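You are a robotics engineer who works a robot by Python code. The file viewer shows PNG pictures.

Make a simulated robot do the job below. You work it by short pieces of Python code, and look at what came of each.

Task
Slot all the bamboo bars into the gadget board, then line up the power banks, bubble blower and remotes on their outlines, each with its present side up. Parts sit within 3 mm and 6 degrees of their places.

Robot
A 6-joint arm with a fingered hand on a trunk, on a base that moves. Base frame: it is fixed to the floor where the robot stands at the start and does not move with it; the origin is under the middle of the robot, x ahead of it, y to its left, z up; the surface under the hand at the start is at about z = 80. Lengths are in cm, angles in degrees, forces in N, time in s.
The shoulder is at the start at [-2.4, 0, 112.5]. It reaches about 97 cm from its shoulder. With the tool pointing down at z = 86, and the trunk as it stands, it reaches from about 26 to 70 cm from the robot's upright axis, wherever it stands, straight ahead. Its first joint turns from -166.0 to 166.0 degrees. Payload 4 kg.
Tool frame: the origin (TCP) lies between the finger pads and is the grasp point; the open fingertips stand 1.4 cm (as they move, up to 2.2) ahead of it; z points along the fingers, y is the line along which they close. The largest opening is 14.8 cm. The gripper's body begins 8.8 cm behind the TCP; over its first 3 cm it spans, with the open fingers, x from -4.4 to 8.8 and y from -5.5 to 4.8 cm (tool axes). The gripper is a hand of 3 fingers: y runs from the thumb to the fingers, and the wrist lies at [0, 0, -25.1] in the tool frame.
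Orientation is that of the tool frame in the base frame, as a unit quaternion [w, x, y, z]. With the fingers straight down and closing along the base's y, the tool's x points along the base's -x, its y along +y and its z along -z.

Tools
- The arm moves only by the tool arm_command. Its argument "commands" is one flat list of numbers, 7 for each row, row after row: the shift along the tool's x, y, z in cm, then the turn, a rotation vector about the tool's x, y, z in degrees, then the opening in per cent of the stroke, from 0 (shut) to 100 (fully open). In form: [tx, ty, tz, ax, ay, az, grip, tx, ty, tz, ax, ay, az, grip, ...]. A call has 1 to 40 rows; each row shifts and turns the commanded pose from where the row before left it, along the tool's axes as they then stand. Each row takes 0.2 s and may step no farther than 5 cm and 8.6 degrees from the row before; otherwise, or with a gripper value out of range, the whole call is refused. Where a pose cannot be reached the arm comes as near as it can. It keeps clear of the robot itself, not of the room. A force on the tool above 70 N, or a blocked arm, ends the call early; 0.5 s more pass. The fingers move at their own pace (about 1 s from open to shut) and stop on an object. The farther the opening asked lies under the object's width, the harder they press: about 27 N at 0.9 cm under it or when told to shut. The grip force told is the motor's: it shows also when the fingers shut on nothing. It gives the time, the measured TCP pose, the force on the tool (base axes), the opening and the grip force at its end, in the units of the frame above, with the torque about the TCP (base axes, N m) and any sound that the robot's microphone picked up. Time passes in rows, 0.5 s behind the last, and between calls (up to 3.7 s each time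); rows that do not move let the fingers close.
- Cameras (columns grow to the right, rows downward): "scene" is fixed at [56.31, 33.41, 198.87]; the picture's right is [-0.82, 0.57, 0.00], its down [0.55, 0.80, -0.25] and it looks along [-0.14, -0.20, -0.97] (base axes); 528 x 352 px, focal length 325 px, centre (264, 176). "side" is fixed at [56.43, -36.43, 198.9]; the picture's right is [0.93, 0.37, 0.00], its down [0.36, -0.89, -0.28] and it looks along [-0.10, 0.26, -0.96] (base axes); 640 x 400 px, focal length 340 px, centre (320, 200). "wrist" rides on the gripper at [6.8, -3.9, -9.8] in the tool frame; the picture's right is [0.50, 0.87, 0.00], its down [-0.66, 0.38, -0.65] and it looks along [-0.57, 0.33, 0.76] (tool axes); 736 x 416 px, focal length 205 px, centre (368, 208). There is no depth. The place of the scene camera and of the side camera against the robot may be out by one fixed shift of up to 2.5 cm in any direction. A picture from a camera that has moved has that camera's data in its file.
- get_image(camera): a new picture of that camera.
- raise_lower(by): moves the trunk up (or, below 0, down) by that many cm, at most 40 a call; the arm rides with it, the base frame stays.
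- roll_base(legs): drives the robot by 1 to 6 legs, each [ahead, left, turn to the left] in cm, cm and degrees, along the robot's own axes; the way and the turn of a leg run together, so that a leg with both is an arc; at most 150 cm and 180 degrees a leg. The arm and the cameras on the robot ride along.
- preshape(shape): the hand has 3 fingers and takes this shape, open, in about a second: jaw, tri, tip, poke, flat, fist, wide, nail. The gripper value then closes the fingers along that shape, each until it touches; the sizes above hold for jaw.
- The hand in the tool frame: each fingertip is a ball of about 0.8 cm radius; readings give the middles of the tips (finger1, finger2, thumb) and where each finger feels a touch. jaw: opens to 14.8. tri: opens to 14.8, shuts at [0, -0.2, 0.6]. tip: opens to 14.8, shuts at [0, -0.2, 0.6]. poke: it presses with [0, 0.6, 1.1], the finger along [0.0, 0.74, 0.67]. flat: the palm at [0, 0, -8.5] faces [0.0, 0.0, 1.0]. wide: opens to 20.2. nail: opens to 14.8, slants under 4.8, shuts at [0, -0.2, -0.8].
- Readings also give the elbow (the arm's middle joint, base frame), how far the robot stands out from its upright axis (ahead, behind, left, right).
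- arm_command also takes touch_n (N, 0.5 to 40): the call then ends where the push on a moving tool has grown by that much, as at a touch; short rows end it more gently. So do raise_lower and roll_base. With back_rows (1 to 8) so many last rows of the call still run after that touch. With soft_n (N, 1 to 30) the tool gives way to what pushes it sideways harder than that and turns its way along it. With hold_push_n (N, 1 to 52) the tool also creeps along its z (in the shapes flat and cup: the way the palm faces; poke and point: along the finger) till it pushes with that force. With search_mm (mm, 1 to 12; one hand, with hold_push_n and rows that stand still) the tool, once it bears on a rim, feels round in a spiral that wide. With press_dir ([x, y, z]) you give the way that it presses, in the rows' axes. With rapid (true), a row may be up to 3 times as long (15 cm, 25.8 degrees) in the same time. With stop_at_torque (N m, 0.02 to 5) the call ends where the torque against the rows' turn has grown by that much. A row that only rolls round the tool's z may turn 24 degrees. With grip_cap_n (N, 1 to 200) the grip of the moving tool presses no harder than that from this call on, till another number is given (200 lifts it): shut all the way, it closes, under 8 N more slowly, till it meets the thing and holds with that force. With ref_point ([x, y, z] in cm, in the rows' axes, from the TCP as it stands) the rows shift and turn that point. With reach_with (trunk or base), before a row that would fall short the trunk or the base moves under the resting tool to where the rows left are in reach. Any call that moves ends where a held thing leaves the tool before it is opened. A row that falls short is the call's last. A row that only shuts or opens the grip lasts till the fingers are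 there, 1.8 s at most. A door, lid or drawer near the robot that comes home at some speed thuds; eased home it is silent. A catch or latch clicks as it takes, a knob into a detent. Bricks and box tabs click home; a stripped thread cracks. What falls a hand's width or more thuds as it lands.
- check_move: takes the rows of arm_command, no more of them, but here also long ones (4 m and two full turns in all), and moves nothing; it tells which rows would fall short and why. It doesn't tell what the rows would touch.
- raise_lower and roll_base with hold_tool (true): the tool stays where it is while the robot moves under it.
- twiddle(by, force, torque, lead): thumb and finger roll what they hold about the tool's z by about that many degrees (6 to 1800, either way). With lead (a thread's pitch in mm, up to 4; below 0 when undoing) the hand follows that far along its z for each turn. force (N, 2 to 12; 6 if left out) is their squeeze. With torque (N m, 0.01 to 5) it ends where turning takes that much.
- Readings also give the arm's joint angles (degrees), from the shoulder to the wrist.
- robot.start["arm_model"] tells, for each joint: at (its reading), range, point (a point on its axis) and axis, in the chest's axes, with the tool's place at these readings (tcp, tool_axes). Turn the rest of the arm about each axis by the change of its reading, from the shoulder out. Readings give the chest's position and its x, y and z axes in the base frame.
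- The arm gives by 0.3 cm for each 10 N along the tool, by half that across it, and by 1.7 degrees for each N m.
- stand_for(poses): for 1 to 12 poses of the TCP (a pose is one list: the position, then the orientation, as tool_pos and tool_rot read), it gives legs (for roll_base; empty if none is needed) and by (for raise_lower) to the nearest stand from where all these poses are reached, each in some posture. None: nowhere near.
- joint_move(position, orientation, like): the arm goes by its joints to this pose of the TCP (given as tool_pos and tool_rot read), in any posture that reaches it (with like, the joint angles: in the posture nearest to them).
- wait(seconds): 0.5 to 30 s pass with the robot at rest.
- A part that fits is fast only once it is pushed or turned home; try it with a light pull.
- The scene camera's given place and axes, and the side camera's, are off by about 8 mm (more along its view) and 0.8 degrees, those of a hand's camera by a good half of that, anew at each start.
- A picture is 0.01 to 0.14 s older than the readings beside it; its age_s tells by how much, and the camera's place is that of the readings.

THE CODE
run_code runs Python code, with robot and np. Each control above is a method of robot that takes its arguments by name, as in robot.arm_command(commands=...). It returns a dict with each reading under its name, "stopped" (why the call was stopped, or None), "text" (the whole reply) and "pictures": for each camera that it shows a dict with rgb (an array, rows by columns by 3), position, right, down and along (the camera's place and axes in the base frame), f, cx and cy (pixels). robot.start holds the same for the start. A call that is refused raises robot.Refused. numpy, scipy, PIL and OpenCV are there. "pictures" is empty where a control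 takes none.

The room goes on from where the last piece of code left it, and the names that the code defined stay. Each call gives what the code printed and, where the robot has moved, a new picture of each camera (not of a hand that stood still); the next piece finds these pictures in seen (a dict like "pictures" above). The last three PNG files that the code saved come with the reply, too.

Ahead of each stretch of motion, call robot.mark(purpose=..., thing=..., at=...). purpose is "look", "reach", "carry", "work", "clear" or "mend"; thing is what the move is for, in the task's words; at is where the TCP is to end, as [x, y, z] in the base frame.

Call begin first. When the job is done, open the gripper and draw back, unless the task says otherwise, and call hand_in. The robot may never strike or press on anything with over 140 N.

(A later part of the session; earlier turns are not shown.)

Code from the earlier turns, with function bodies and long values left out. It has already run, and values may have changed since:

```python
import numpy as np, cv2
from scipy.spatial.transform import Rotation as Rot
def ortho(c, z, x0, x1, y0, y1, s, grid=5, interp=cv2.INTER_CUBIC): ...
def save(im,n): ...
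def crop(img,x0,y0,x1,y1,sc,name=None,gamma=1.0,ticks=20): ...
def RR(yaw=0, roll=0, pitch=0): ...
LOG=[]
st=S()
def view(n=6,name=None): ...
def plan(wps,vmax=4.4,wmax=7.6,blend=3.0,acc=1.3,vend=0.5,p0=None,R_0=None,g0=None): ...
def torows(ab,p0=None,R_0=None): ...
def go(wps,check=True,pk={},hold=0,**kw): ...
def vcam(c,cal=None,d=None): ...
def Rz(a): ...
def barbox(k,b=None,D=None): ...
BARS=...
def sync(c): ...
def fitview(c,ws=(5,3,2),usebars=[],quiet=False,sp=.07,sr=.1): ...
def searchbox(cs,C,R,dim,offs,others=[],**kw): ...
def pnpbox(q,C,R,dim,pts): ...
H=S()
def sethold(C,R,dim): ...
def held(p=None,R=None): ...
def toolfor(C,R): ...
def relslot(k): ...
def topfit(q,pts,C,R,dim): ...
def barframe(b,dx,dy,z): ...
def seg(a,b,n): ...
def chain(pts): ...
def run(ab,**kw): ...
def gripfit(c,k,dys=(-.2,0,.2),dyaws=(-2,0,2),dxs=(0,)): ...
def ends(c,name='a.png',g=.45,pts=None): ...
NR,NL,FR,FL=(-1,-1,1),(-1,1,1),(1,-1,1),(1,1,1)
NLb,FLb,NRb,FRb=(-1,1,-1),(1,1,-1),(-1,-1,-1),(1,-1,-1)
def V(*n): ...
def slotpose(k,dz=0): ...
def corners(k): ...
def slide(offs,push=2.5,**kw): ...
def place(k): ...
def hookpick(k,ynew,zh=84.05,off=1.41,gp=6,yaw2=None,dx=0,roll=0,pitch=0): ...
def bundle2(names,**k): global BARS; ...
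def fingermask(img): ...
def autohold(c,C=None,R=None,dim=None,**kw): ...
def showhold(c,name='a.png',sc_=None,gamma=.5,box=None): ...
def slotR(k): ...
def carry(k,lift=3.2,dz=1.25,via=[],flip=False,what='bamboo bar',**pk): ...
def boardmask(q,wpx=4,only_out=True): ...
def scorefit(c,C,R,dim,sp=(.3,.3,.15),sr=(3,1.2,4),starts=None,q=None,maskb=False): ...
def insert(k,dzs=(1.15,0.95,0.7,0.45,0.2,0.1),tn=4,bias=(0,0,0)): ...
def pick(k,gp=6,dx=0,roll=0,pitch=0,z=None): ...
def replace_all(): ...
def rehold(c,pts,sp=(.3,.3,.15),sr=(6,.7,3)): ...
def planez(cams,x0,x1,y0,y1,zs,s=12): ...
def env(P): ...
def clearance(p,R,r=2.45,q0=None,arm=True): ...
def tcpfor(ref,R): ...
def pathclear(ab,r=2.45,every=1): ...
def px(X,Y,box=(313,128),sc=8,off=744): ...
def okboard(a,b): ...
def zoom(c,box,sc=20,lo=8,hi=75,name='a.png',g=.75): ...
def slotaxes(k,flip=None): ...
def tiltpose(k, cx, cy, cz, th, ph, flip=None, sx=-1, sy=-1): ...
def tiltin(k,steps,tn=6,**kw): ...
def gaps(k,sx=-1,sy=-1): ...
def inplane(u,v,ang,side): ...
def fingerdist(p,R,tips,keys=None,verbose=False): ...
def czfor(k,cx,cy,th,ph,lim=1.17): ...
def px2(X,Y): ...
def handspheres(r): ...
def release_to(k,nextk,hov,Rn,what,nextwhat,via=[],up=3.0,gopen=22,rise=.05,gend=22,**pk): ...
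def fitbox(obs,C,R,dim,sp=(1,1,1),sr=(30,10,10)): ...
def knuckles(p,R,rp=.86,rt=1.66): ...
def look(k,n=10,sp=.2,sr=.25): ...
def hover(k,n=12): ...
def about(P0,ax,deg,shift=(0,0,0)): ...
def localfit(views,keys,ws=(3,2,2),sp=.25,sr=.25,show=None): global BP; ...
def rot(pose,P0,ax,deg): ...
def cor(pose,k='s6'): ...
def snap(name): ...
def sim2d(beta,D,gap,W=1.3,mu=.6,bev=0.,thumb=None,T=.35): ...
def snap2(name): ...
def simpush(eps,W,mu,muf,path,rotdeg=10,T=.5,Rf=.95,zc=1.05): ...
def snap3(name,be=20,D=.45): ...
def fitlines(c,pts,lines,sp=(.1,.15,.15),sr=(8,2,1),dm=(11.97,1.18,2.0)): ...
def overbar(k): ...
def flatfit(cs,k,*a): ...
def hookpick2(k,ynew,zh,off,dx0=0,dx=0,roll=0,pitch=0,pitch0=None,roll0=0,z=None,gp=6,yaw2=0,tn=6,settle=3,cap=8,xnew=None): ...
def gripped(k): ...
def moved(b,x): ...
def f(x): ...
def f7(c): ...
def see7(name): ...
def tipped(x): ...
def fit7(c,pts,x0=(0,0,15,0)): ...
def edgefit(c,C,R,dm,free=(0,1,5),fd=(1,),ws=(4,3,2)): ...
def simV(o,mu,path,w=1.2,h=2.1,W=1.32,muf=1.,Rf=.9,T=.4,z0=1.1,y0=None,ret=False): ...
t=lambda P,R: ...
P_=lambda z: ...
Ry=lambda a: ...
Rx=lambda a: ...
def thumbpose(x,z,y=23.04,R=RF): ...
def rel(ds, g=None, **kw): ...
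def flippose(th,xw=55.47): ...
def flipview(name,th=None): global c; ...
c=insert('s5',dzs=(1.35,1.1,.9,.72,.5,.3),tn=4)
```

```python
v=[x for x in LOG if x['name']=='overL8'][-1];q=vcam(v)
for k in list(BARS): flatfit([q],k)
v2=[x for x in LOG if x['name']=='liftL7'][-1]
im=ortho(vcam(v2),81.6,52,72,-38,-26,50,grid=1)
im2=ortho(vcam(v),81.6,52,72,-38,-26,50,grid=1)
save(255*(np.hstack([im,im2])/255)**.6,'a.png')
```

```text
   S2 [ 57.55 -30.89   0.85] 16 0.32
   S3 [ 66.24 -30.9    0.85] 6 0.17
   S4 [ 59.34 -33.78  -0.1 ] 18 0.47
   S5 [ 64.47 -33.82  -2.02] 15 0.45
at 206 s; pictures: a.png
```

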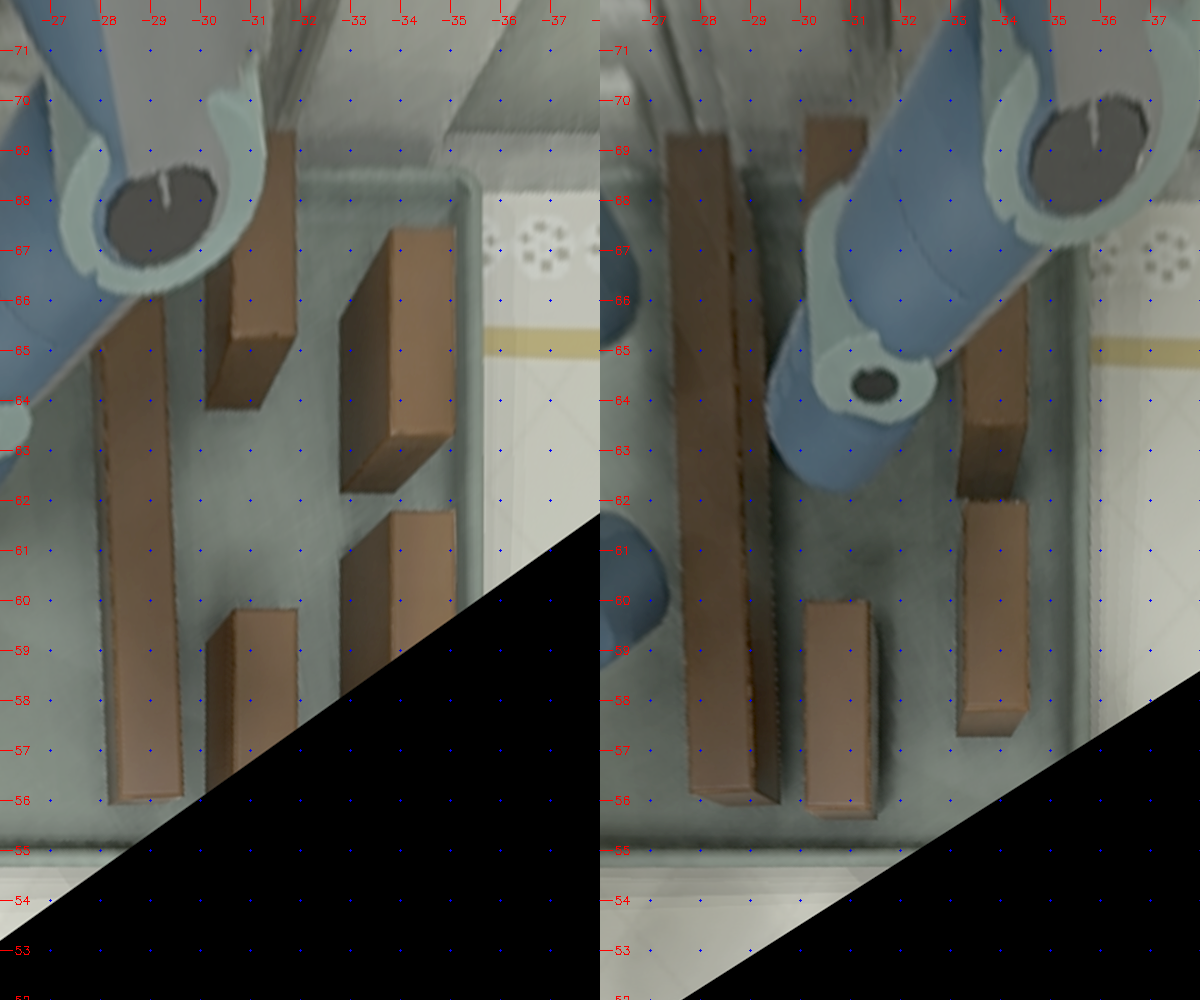

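```python
BARS['S3']=[66.26,-30.88,1.2];BARS['S5']=[64.46,-33.8,-1.0];BARS['S2']=[57.55,-30.9,.5];BARS['S4']=[59.33,-33.78,-.1]
hov=np.array([57.75,-30.9,85.2]);Rn=RR(-29.5)
print(clearance(np.array([57.75,-30.9,83.0]),Rn,2.65)[0])
r=release_to('s5','S2',hov,Rn,'bamboo bar','short bamboo bar',via=[([59.5,40,87.2],None,22),([57.9,-22,87.2],Rn,25)],gend=25)
c=overbar('S2')
```

```text
{'mirror': (5.9, 'hand'), 'shelf': (2.8, 'hand'), 'shelf2': (5.6, 'wrist')}
   path {'mirror': (4.2, 'hand', 0), 'cabinet': (4.1, 'wrist', 0), 'shelf': (2.3, 'hand', 21), 'shelf2': (3.3, 'wrist', 21)}
t 211.6 stop None | p [57.59, -30.84, 85.1] rv [  0.1  -0.2 -29.3] F [0.8, 0.2, -0.6] M [-0.01, -0.03, 0.02] gap 3.81 gf 0.1
    {'fingertips': [[2.23, 1.32, 0.63], [-2.33, 1.3, 0.55], [0.0, -2.73, 0.65]], 'joint angles': [37.4, 60.2, 0.0, 53.8, 5.6, 59.9, -100.5], "joints allow a turn about the tool's z of": [270.0, -70.0], 'robot x, y, heading': [6.33, 9.77, 0.0], 'chest position': [0.62, 10.1, 112.92]}
    rows 26 err [-0.16  0.06 -0.1 ]
   view n 44 med 0.16 d [-0.25 -0.24 -0.05  0.12  0.02 -0.2 ]
   pose [ 57.29 -31.07  85.02] [  0.21  -0.19 -29.5 ]
   S2 [ 57.51 -30.86  -0.25] 26 0.31
[[56.0, -28.82, 84.39], [59.96, -31.08, 84.48], [55.94, -33.44, 84.36]]
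at 212 s; pictures: scene, wrist, side, a.png
```

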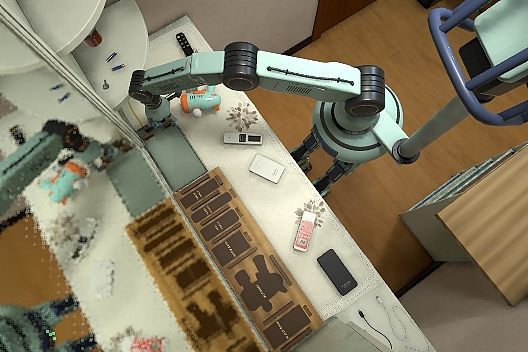

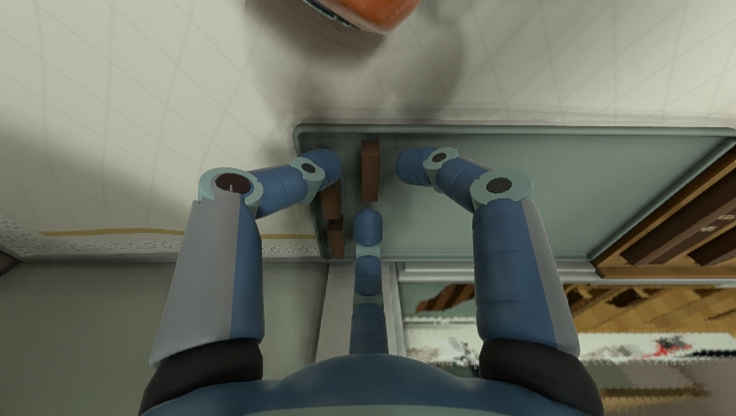

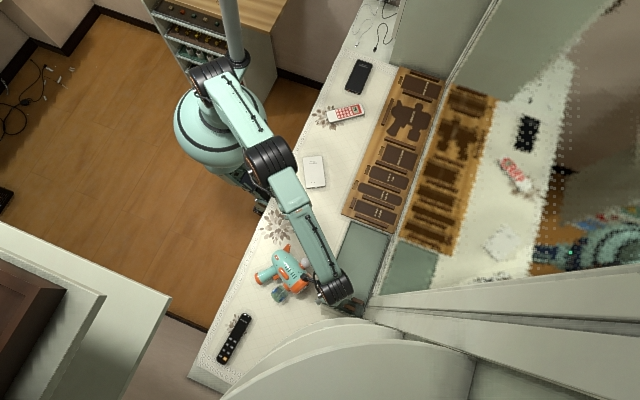

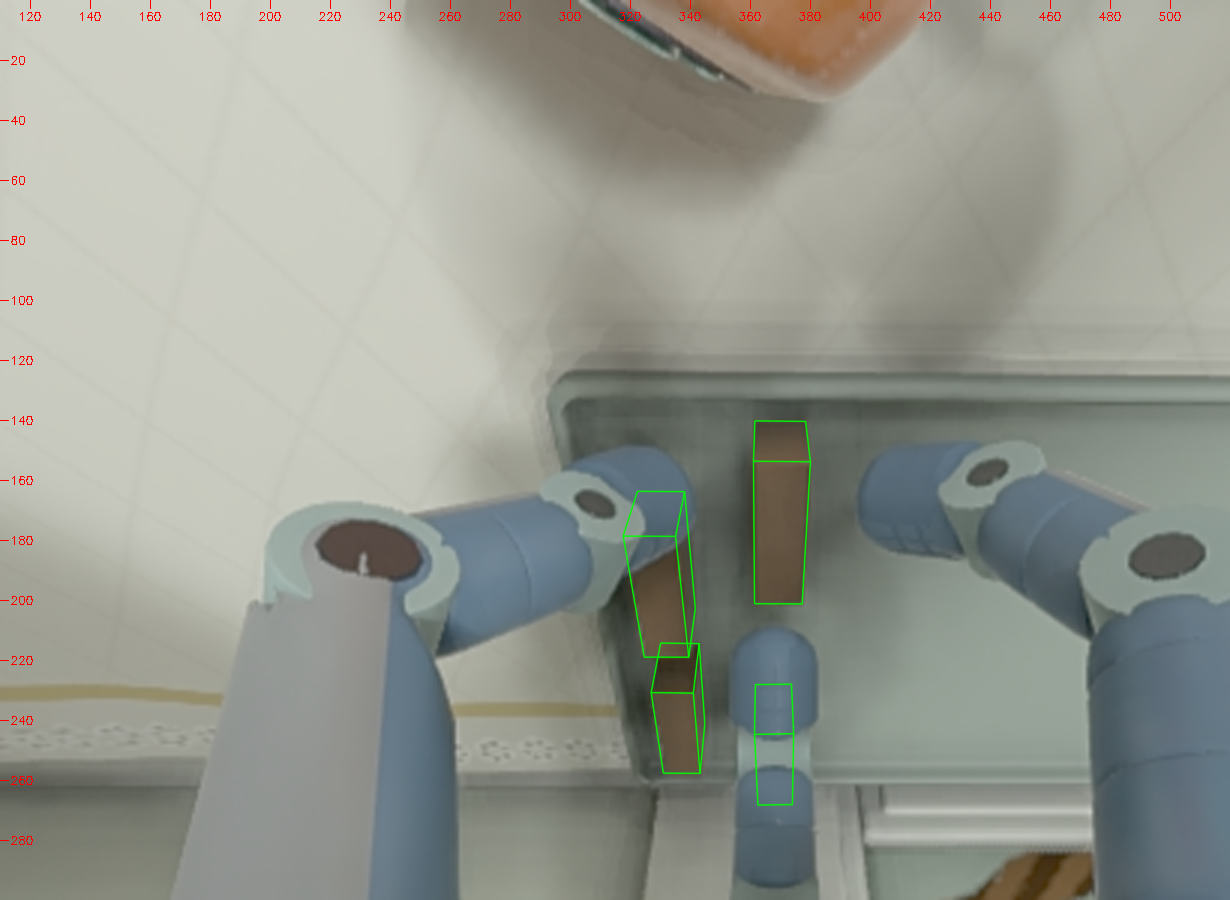

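```python
b=BARS['S2'];R1=RR(b[2]-30)
ab=chain([([57.72,b[1],84.2],R1,25,2),([57.72,b[1],83.03],R1,25,3),(None,None,25,1),(None,None,6,1),(None,None,6,2)])
r=run(ab,touch_n=5,grip_cap_n=7)
c=view(8,'gripS2');c['held']=[barbox('S2')];fitview(c,ws=(7,5,3,2),usebars=['S5'],sp=.2,sr=.2);sync(c)
C,R_,dim=barbox('S2');sethold(C+[-.5,0,0],R_,dim);showhold(c);print([(st.p+st.R@t).round(2).tolist() for t in c['tips']])
```

```text
t 214.1 stop None | p [58.17, -30.54, 83.14] rv [ -0.3  -0.1 -30.5] F [0.2, -0.6, -0.4] M [-0.02, 0.03, 0.0] gap 1.58 gf 4.8
    {'mean force': [0.37, 0.07, 0.0], 'fingertips': [[1.18, 0.74, 0.44], [-1.23, 0.66, 0.53], [-0.03, -1.41, 0.45]], 'touch': [[0.84, 0.31, 0.45], [-0.6, 0.29, 0.48], [0.29, -0.83, 0.52]], 'joint angles': [36.6, 62.5, 0.0, 52.3, 5.0, 59.0, -98.5], "joints allow a turn about the tool's z of": [270.0, -70.0], 'robot x, y, heading': [6.33, 9.77, 0.0], 'chest position': [0.61, 10.1, 112.92]}
    rows 9 err [0.45 0.32 0.11]
   view n 25 med 0.18 d [-0.18 -0.24  0.08 -0.12 -0.01  0.04]
   pose [ 57.93 -30.79  83.14] [ -0.46  -0.16 -30.32]
[[57.28, -29.56, 82.69], [59.32, -30.85, 82.61], [57.24, -32.03, 82.7]]
at 214 s; pictures: scene, wrist, side, a.png
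```

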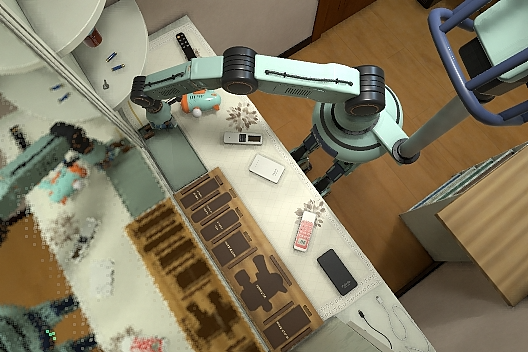

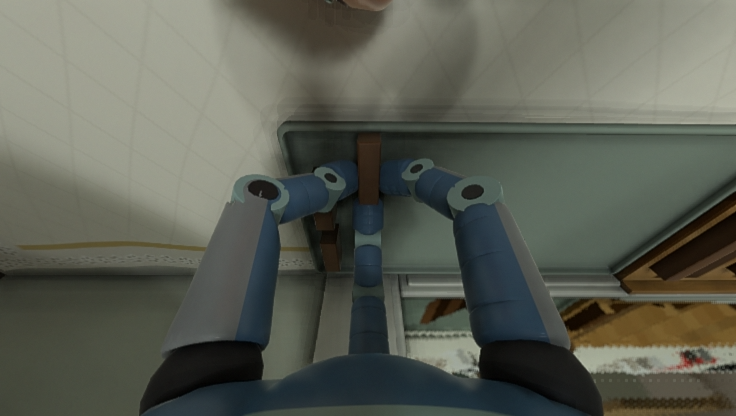

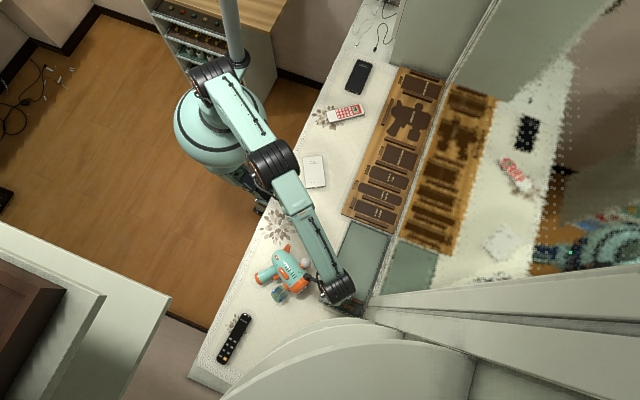

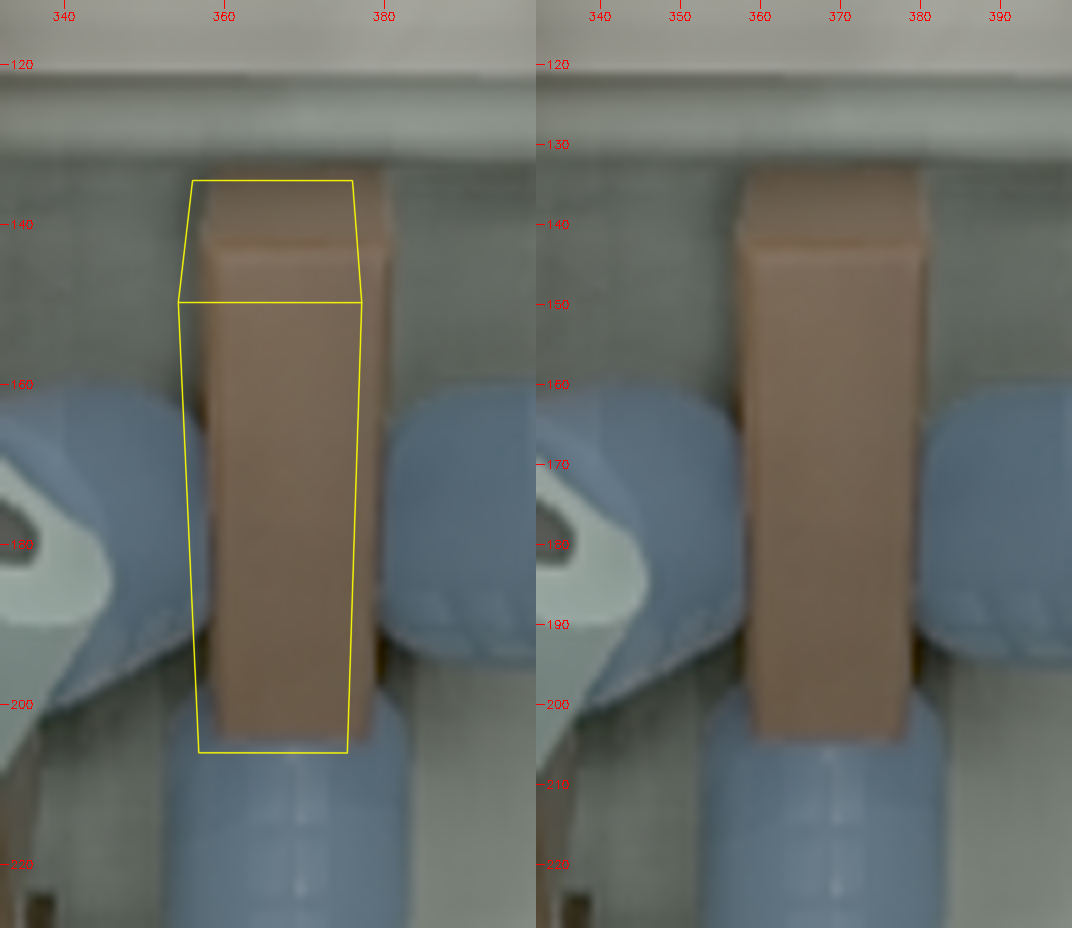

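```python
del BARS['S2']
robot.mark(purpose='carry',thing='short bamboo bar',at=[53.8,13.0,83.3])
p0=st.p.copy()
r=go([(p0+[.3,0,.25],None,None),(p0+[.4,.5,2.0],None,None),(p0+[.3,3.0,3.3],None,None)],pk=dict(blend=1.0))
c=view(12,'liftS2');c['held']=[held()];fitview(c,ws=(7,5,3,2),usebars=list(BARS),sp=.2,sr=.2);sync(c)
showhold(c,sc_=8.);save(crop(c['rgb'],0,0,736,416,2,gamma=.6),'b.png')
```

```text
t 215.2 stop None | p [58.38, -27.61, 86.53] rv [ -0.3  -0.1 -30.5] F [-0.1, 0.4, -0.3] M [-0.02, 0.0, -0.03] gap 1.56 gf 4.8
    {'fingertips': [[1.22, 0.63, 0.58], [-1.09, 0.66, 0.51], [-0.03, -1.41, 0.45]], 'touch': [[0.95, 0.12, 0.48], [-0.5, 0.31, 0.48], [0.28, -0.94, 0.52]], 'joint angles': [34.6, 56.0, 0.0, 59.6, 4.7, 57.9, -96.5], "joints allow a turn about the tool's z of": [270.0, -70.0], 'robot x, y, heading': [6.33, 9.77, 0.0], 'chest position': [0.6, 10.12, 112.92]}
    rows 4 err [0.15 0.18 0.09] [ 0.11  0.01 -0.17]
   view n 79 med 0.19 d [-0.07 -0.29 -0.04 -0.05  0.25  0.3 ]
   pose [ 58.28 -27.84  86.53] [ -0.5    0.04 -30.1 ]
at 215 s; pictures: scene, wrist, side, a.png, b.png
```

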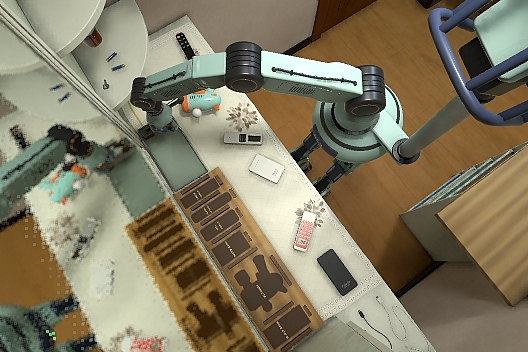

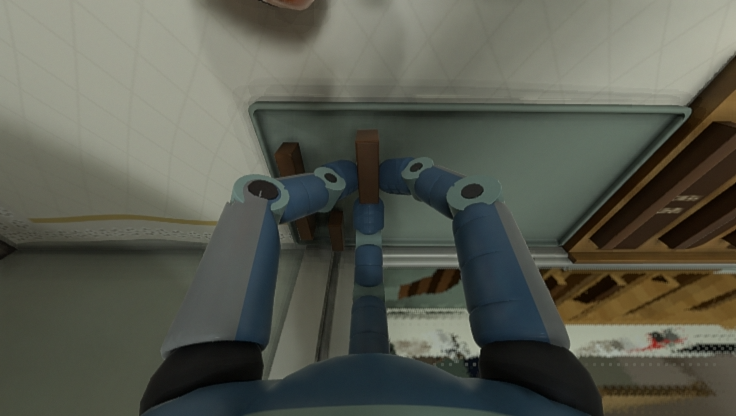

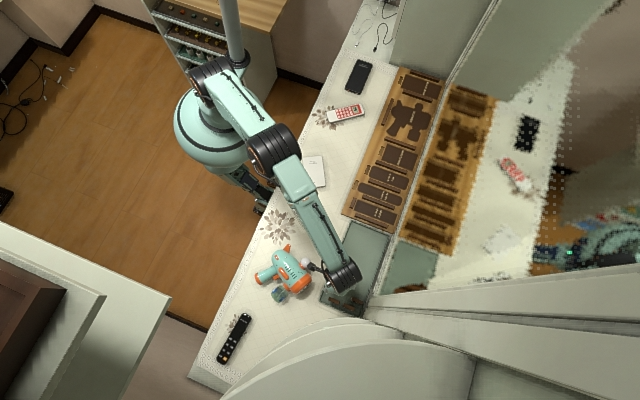

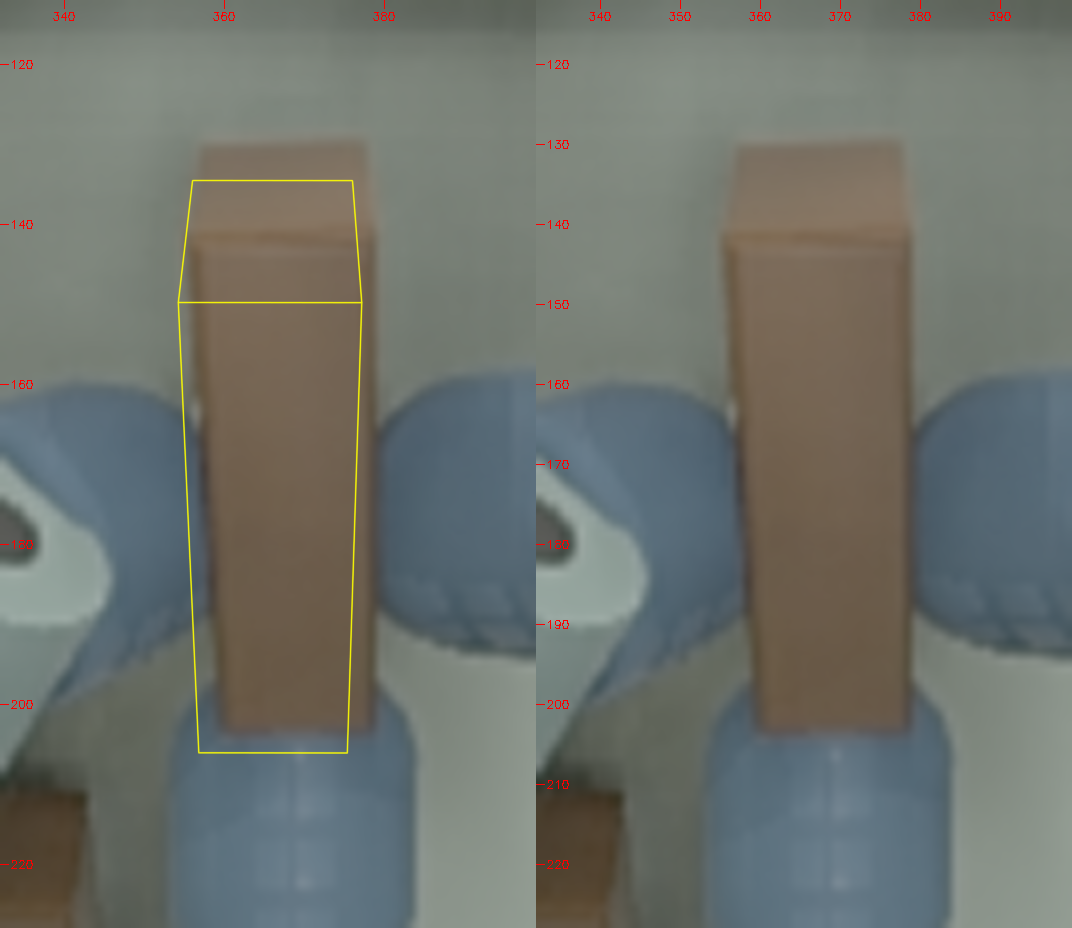

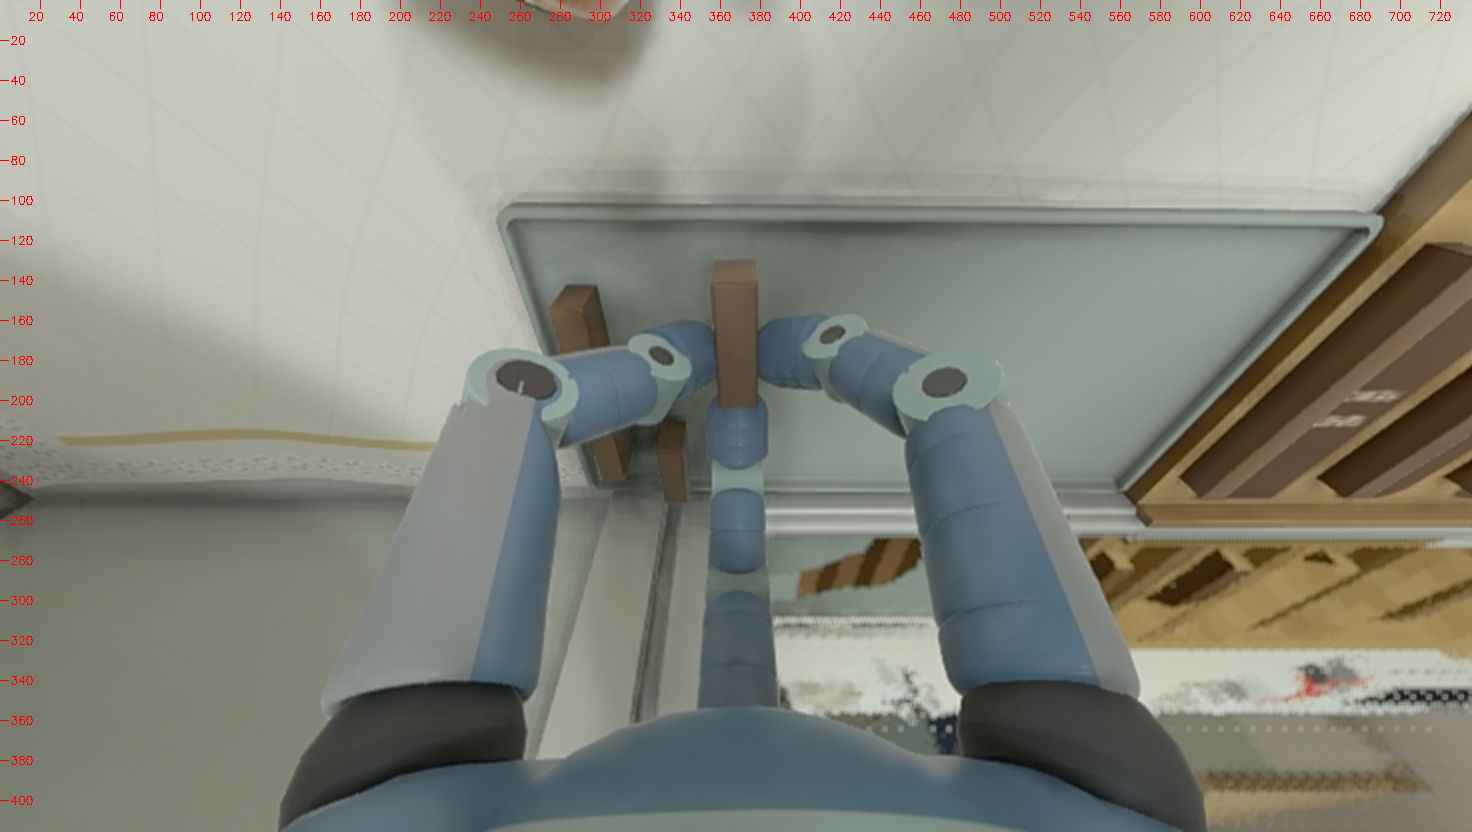

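```python
dms=(3.77,1.17,2.02)
Hs=(H.t.copy(),H.R.copy())
for sp in((.5,.3,.05),(.5,.3,.3)):
    H.t,H.R=Hs[0].copy(),Hs[1].copy()
    fitlines(c,[(NRb,(357,130)),(NLb,(378,129.4)),(NR,(355.3,141.6)),(NL,(379,141.8)),(FR,(359.5,203.8)),(FL,(378.7,203.5))],[],sp=sp,sr=(8,8,8),dm=dms)
    C,R_,_=held();print((C-st.p).round(2),Rot.from_matrix(R_).as_rotvec(degrees=True).round(1),[(R_.T@(st.p+st.R@t-C)).round(2).tolist() for t in c['tips']],[(R_.T@(st.p+st.R@np.array(t)-C)).round(2).tolist() for t in st.r['touch']])
showhold(c,sc_=8.)
```

```text
res [ 0.4  0.2 -0.3  0.2  0.2  0.4 -0.1 -0.3 -0.1 -0.3 -0.1 -0.4]
[-1.23  0.06 -1.35] [ 0.3 -3.9  1.6] [[0.57, 1.08, 0.72], [2.55, -0.1, 0.66], [0.57, -1.31, 0.88]] [[0.54, 0.51, 0.83], [1.87, -0.09, 0.74], [0.55, -0.75, 0.8]]
   res [ 0.3 -0.1 -0.3  0.   0.1  0.4 -0.  -0.4 -0.2  0.  -0.  -0. ]
[-1.27  0.06 -1.26] [ 0.3 -3.7  1.6] [[0.6, 1.08, 0.63], [2.58, -0.11, 0.58], [0.6, -1.31, 0.79]] [[0.57, 0.51, 0.74], [1.9, -0.09, 0.66], [0.58, -0.75, 0.71]]
at 215 s; pictures: a.png
```

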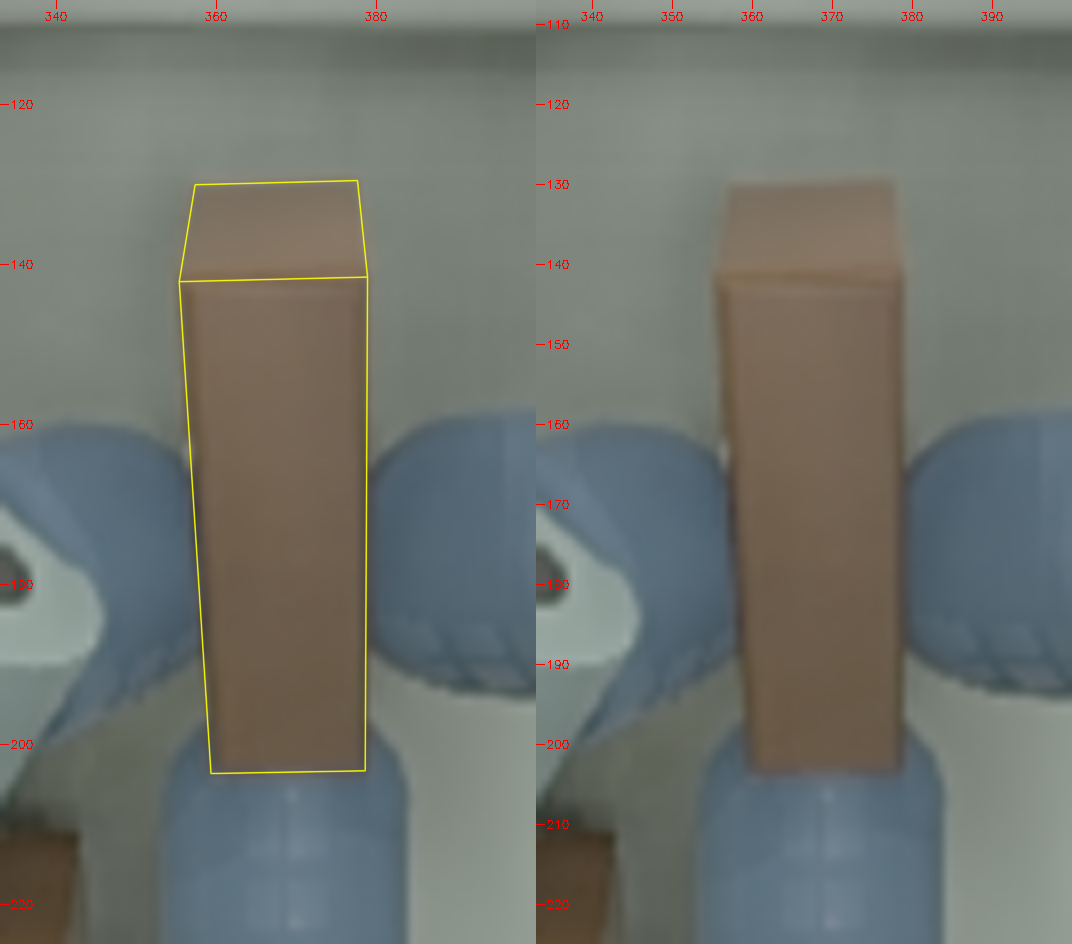

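```python
Cs,Rs=slotpose('t2',.3);pt,Rt=toolfor(Cs,Rs@Rz(180));print(pt,fingerdist(pt,Rt,c['tips']),[round(float((pt+Rt@t)[2]),2) for t in c['tips']])
c=carry('t2',lift=0,dz=1.35,flip=True,what='short bamboo bar')
```

```text
[53.69579074 12.5907626  83.33785258] [(2.8, 's2', 0), (1.87, 's2', 3), (4.08, 's2', 0)] [82.79, 82.74, 82.95]
t 219.0 stop None | p [54.0, 12.83, 84.39] rv [   2.    5. -122.] F [1.0, -0.9, -0.6] M [0.0, -0.01, -0.03] gap 1.54 gf 5.2
    {'fingertips': [[1.15, 0.73, 0.45], [-1.09, 0.66, 0.51], [0.01, -1.27, 0.48]], 'touch': [[0.87, 0.18, 0.58], [-0.51, 0.34, 0.59], [0.32, -0.84, 0.53]], 'joint angles': [-1.0, 36.9, 0.0, 103.2, 8.1, 33.0, 26.2], "joints allow a turn about the tool's z of": [140.0, -200.0], 'robot x, y, heading': [6.33, 9.77, 0.0], 'chest position': [0.6, 10.1, 112.92]}
    rows 17 err [0.3  0.24 0.  ] [ 0.46 -0.12 -0.37]
   view n 77 med 0.05 d [-0.23 -0.14 -0.03 -0.08  0.01 -0.05]
   pose [53.71 12.75 84.44] [   1.93    5.01 -121.93]
   bar in slot axes [-0.17  0.03  1.41] [ 0.1  0.4 -0.3]
   corners (x,y,z in slot; walls at 1.95, .65) [[-2.08, -0.56, 0.63], [-2.08, 0.64, 0.64], [1.72, -0.58, 0.6], [1.72, 0.62, 0.61]]
at 219 s; pictures: scene, wrist, side, a.png
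```

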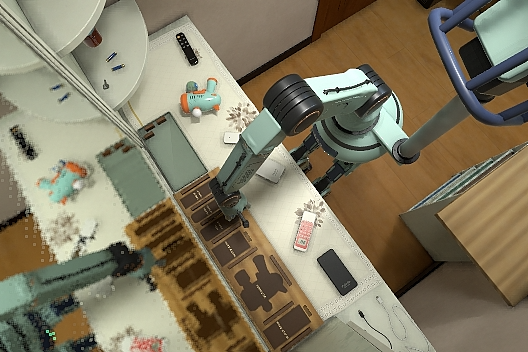

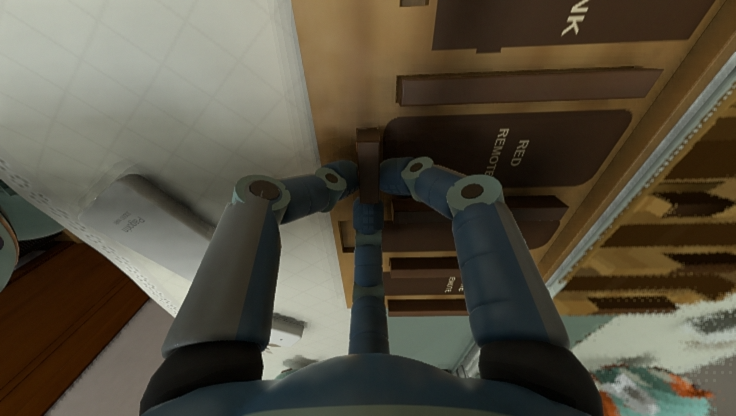

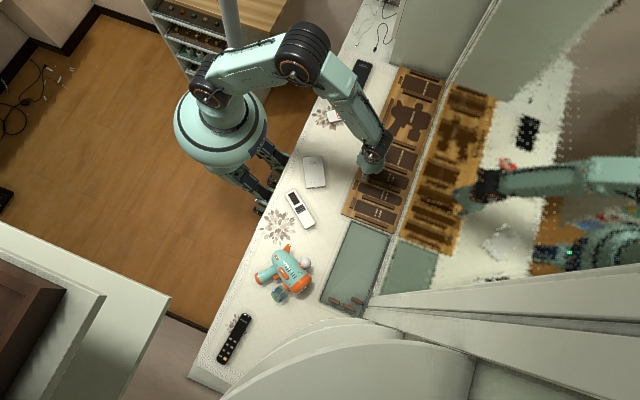

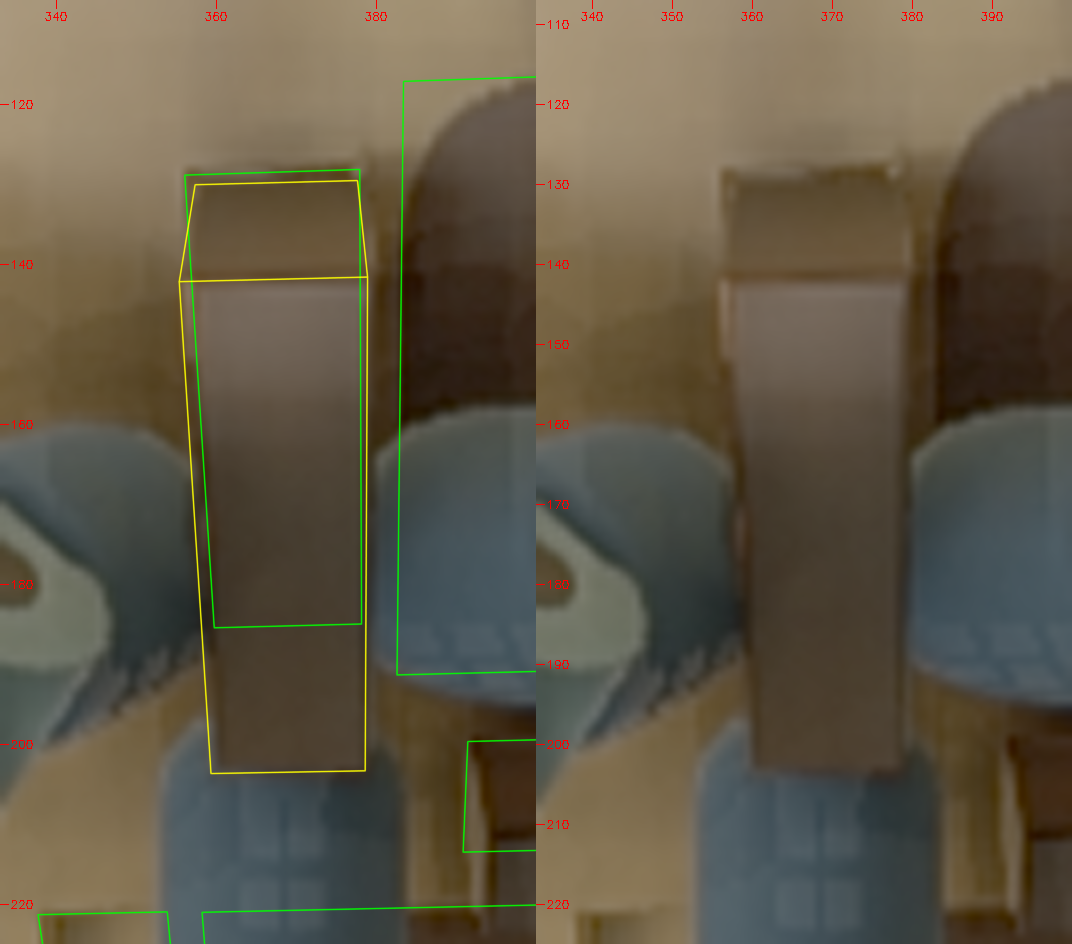

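```python
C,R_,dim=held();sethold(C+[.025,0,0],R_,dim)
c=insert('t2',dzs=(1.25,1.05,.87,.7,.52,.33),tn=3.5,bias=(-.02,0,0))
```

```text
t 220.8 stop stopped in row 6: the force on the tool changed by as much as was asked; the commanded pose now lies on the row's line, as far along as the tool got | p [54.04, 12.65, 83.79] rv [   1.7    4.3 -122. ] F [-0.4, 0.2, 0.5] M [-0.03, 0.02, 0.03] gap 1.6 gf 6.7
    {'fingertips': [[1.15, 0.73, 0.45], [-1.1, 0.55, 0.59], [0.01, -1.29, 0.41]], 'touch': [[0.85, 0.13, 0.51], [-0.47, 0.37, 0.47], [0.27, -0.73, 0.53]], 'joint angles': [-1.1, 37.7, 0.0, 103.2, 6.9, 32.0, 27.2], "joints allow a turn about the tool's z of": [140.0, -200.0], 'robot x, y, heading': [6.33, 9.77, 0.0], 'chest position': [0.61, 10.1, 112.92], 'stopped in row 6': "the force on the tool changed by as much as was asked; the commanded pose now lies on the row's line, as far along as the tool got"}
    rows 6 err [0.37 0.04 0.42]
   view n 78 med 0.05 d [-0.28 -0.13 -0.05 -0.07  0.07 -0.03]
   pose [53.73 12.54 83.72] [   1.59    4.25 -121.92]
   bar in slot axes [0.06 0.07 0.68] [ 0.2 -0.2 -0.3]
   tips z [83.3, 83.06, 83.37]
at 221 s; pictures: scene, wrist, side, a.png
```

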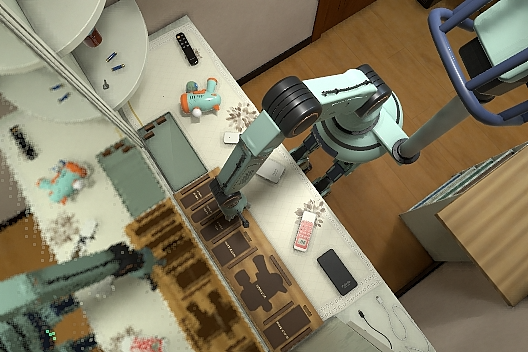

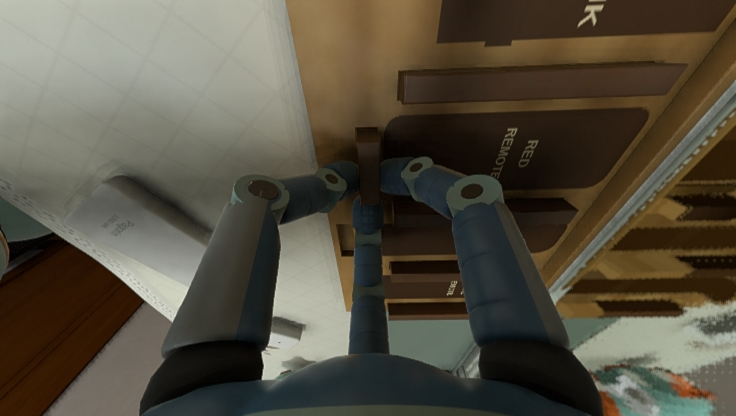

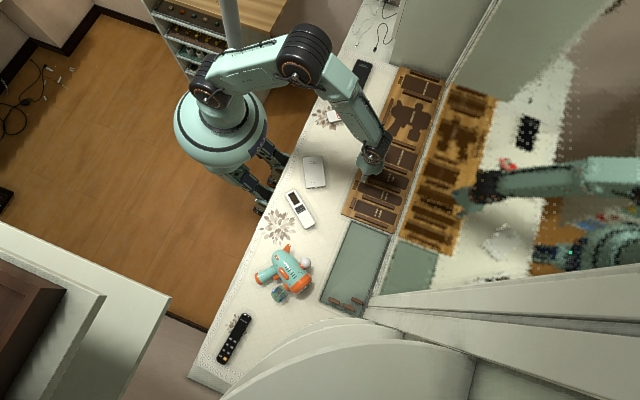

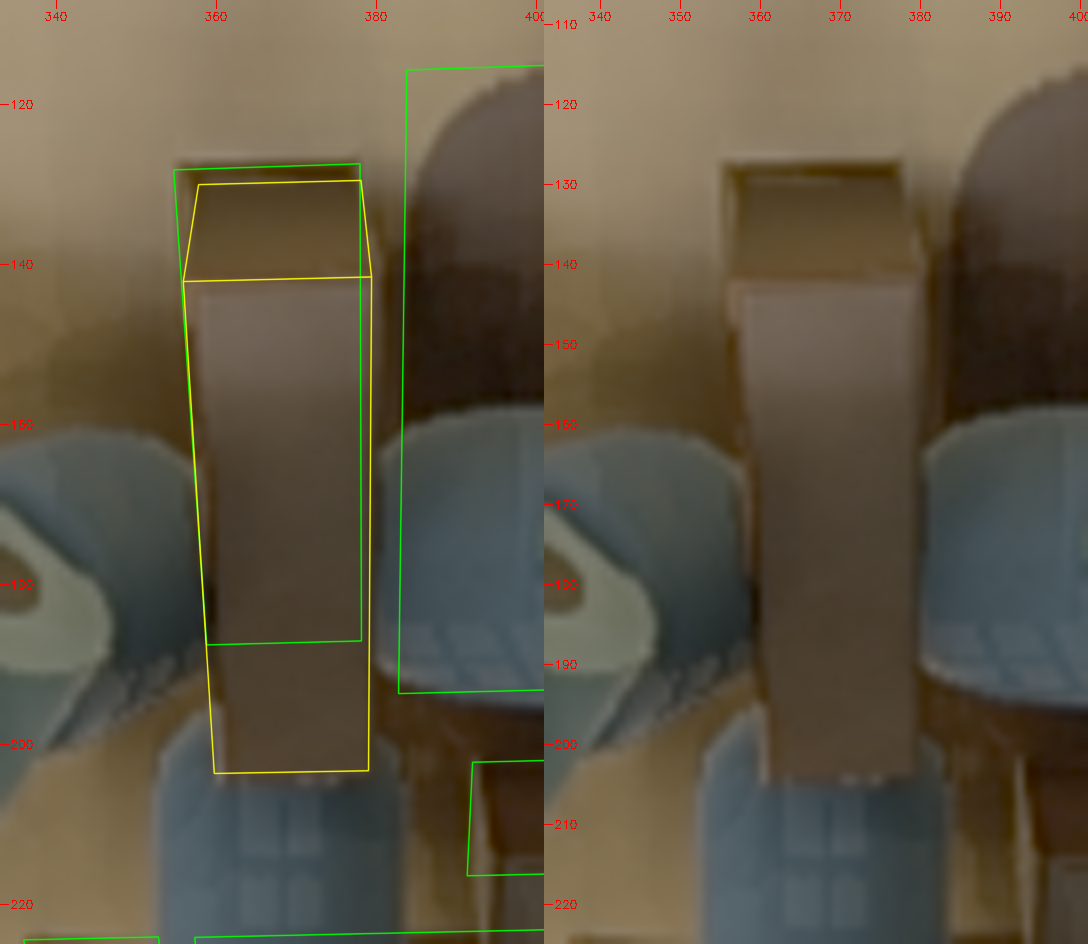

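```python
r=rel([(-.04,.05,.12),(-.075,.09,.12),(-.075,.09,0),(-.075,.09,-.15),(-.075,.09,-.3),(-.075,.09,-.4)],touch_n=3.5)
c=look('t2')
```

```text
t 222.2 stop None | p [53.96, 12.89, 83.47] rv [   1.7    4.3 -122. ] F [-0.7, 0.3, 1.4] M [0.02, -0.02, -0.02] gap 1.48 gf 4.8
    {'fingertips': [[1.15, 0.73, 0.45], [-1.23, 0.68, 0.45], [-0.05, -1.36, 0.53]], 'touch': [[0.92, 0.18, 0.51], [-0.72, 0.62, 1.05], [0.31, -0.83, 0.52]], 'joint angles': [-1.2, 38.0, 0.0, 103.3, 7.0, 31.6, 27.3], "joints allow a turn about the tool's z of": [140.0, -200.0], 'robot x, y, heading': [6.33, 9.77, 0.0], 'chest position': [0.6, 10.1, 112.92]}
    rows 6 err [0.3  0.26 0.15]
   view n 78 med 0.06 d [-0.24 -0.16 -0.05 -0.04  0.1  -0.06]
   pose [53.69 12.64 83.42] [   1.55    4.26 -121.92]
   bar in slot axes [-0.05  0.02  0.38] [ 0.1 -0.2 -0.3]
   tips z [83.0, 82.89, 82.95]
at 222 s; pictures: scene, wrist, side, a.png
```

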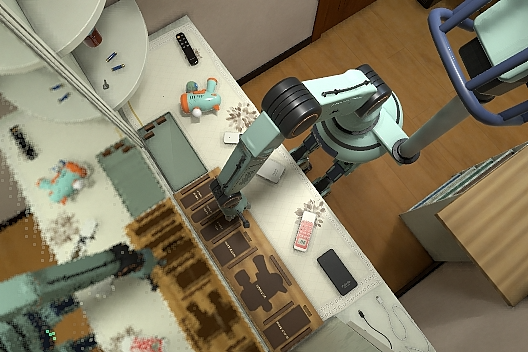

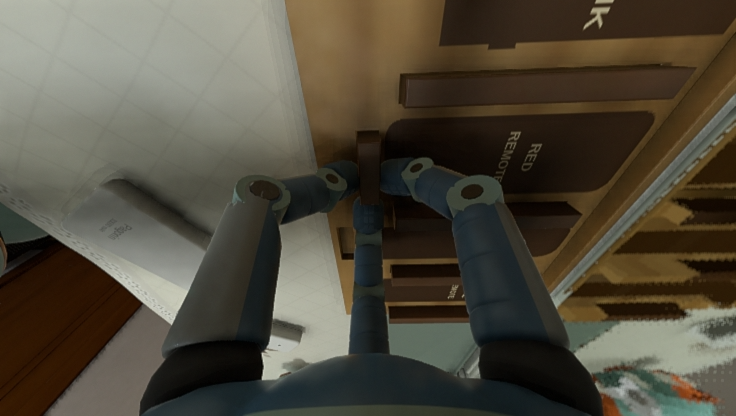

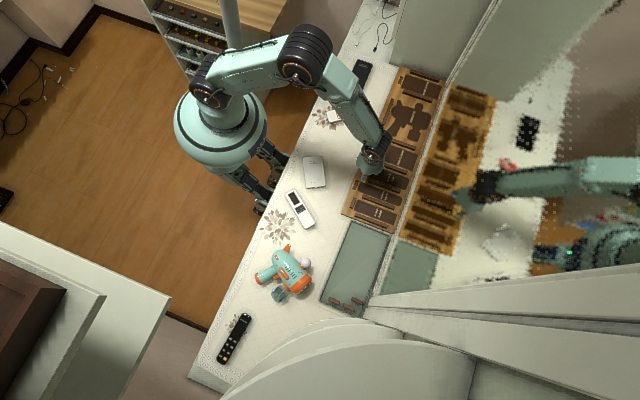

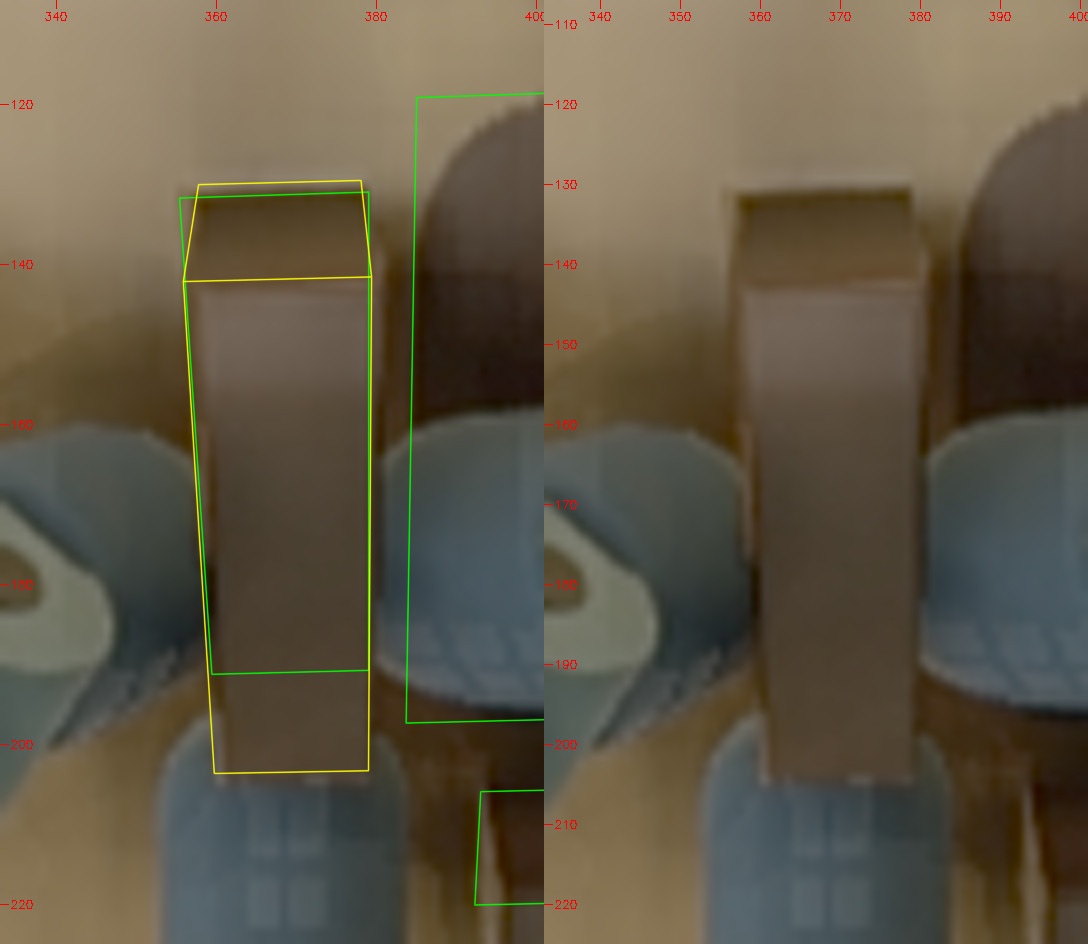

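```python
hov=np.array([58.1,-33.5,85.0]);Rn=RR(-210)
Rn=Rx(-2)@Rn
print(clearance(np.array([58.1,-33.5,83.2]),Rn,2.4)[0],clearance(hov,Rn,2.4)[0])
ab=plan([(st.p+[0,0,3],None,22),([57,-15,86.5],Rn,20),(hov+[0,1.5,1.2],Rn,20),(hov,Rn,20)],blend=1.8)
print(pathclear(ab),robot.check_move(commands=torows(ab))['text'][:200])
```

```text
{'mirror': (2.3, 'hand'), 'shelf': (1.0, 'hand'), 'shelf2': (4.5, 'wrist')} {'mirror': (2.3, 'hand'), 'shelf': (1.0, 'hand'), 'shelf2': (3.0, 'wrist')}
{'mirror': (2.3, 'hand', 18), 'shelf': (1.0, 'hand', 19), 'shelf2': (2.9, 'wrist', 18)} every row is in reach
fingertips at the last pose, as now bent (base frame): [[59.2, -34.5, 84.4], [57.1, -33.3, 84.3], [59.2, -32.2, 84.3]]
at 222 s; pictures: scene, wrist, side
```

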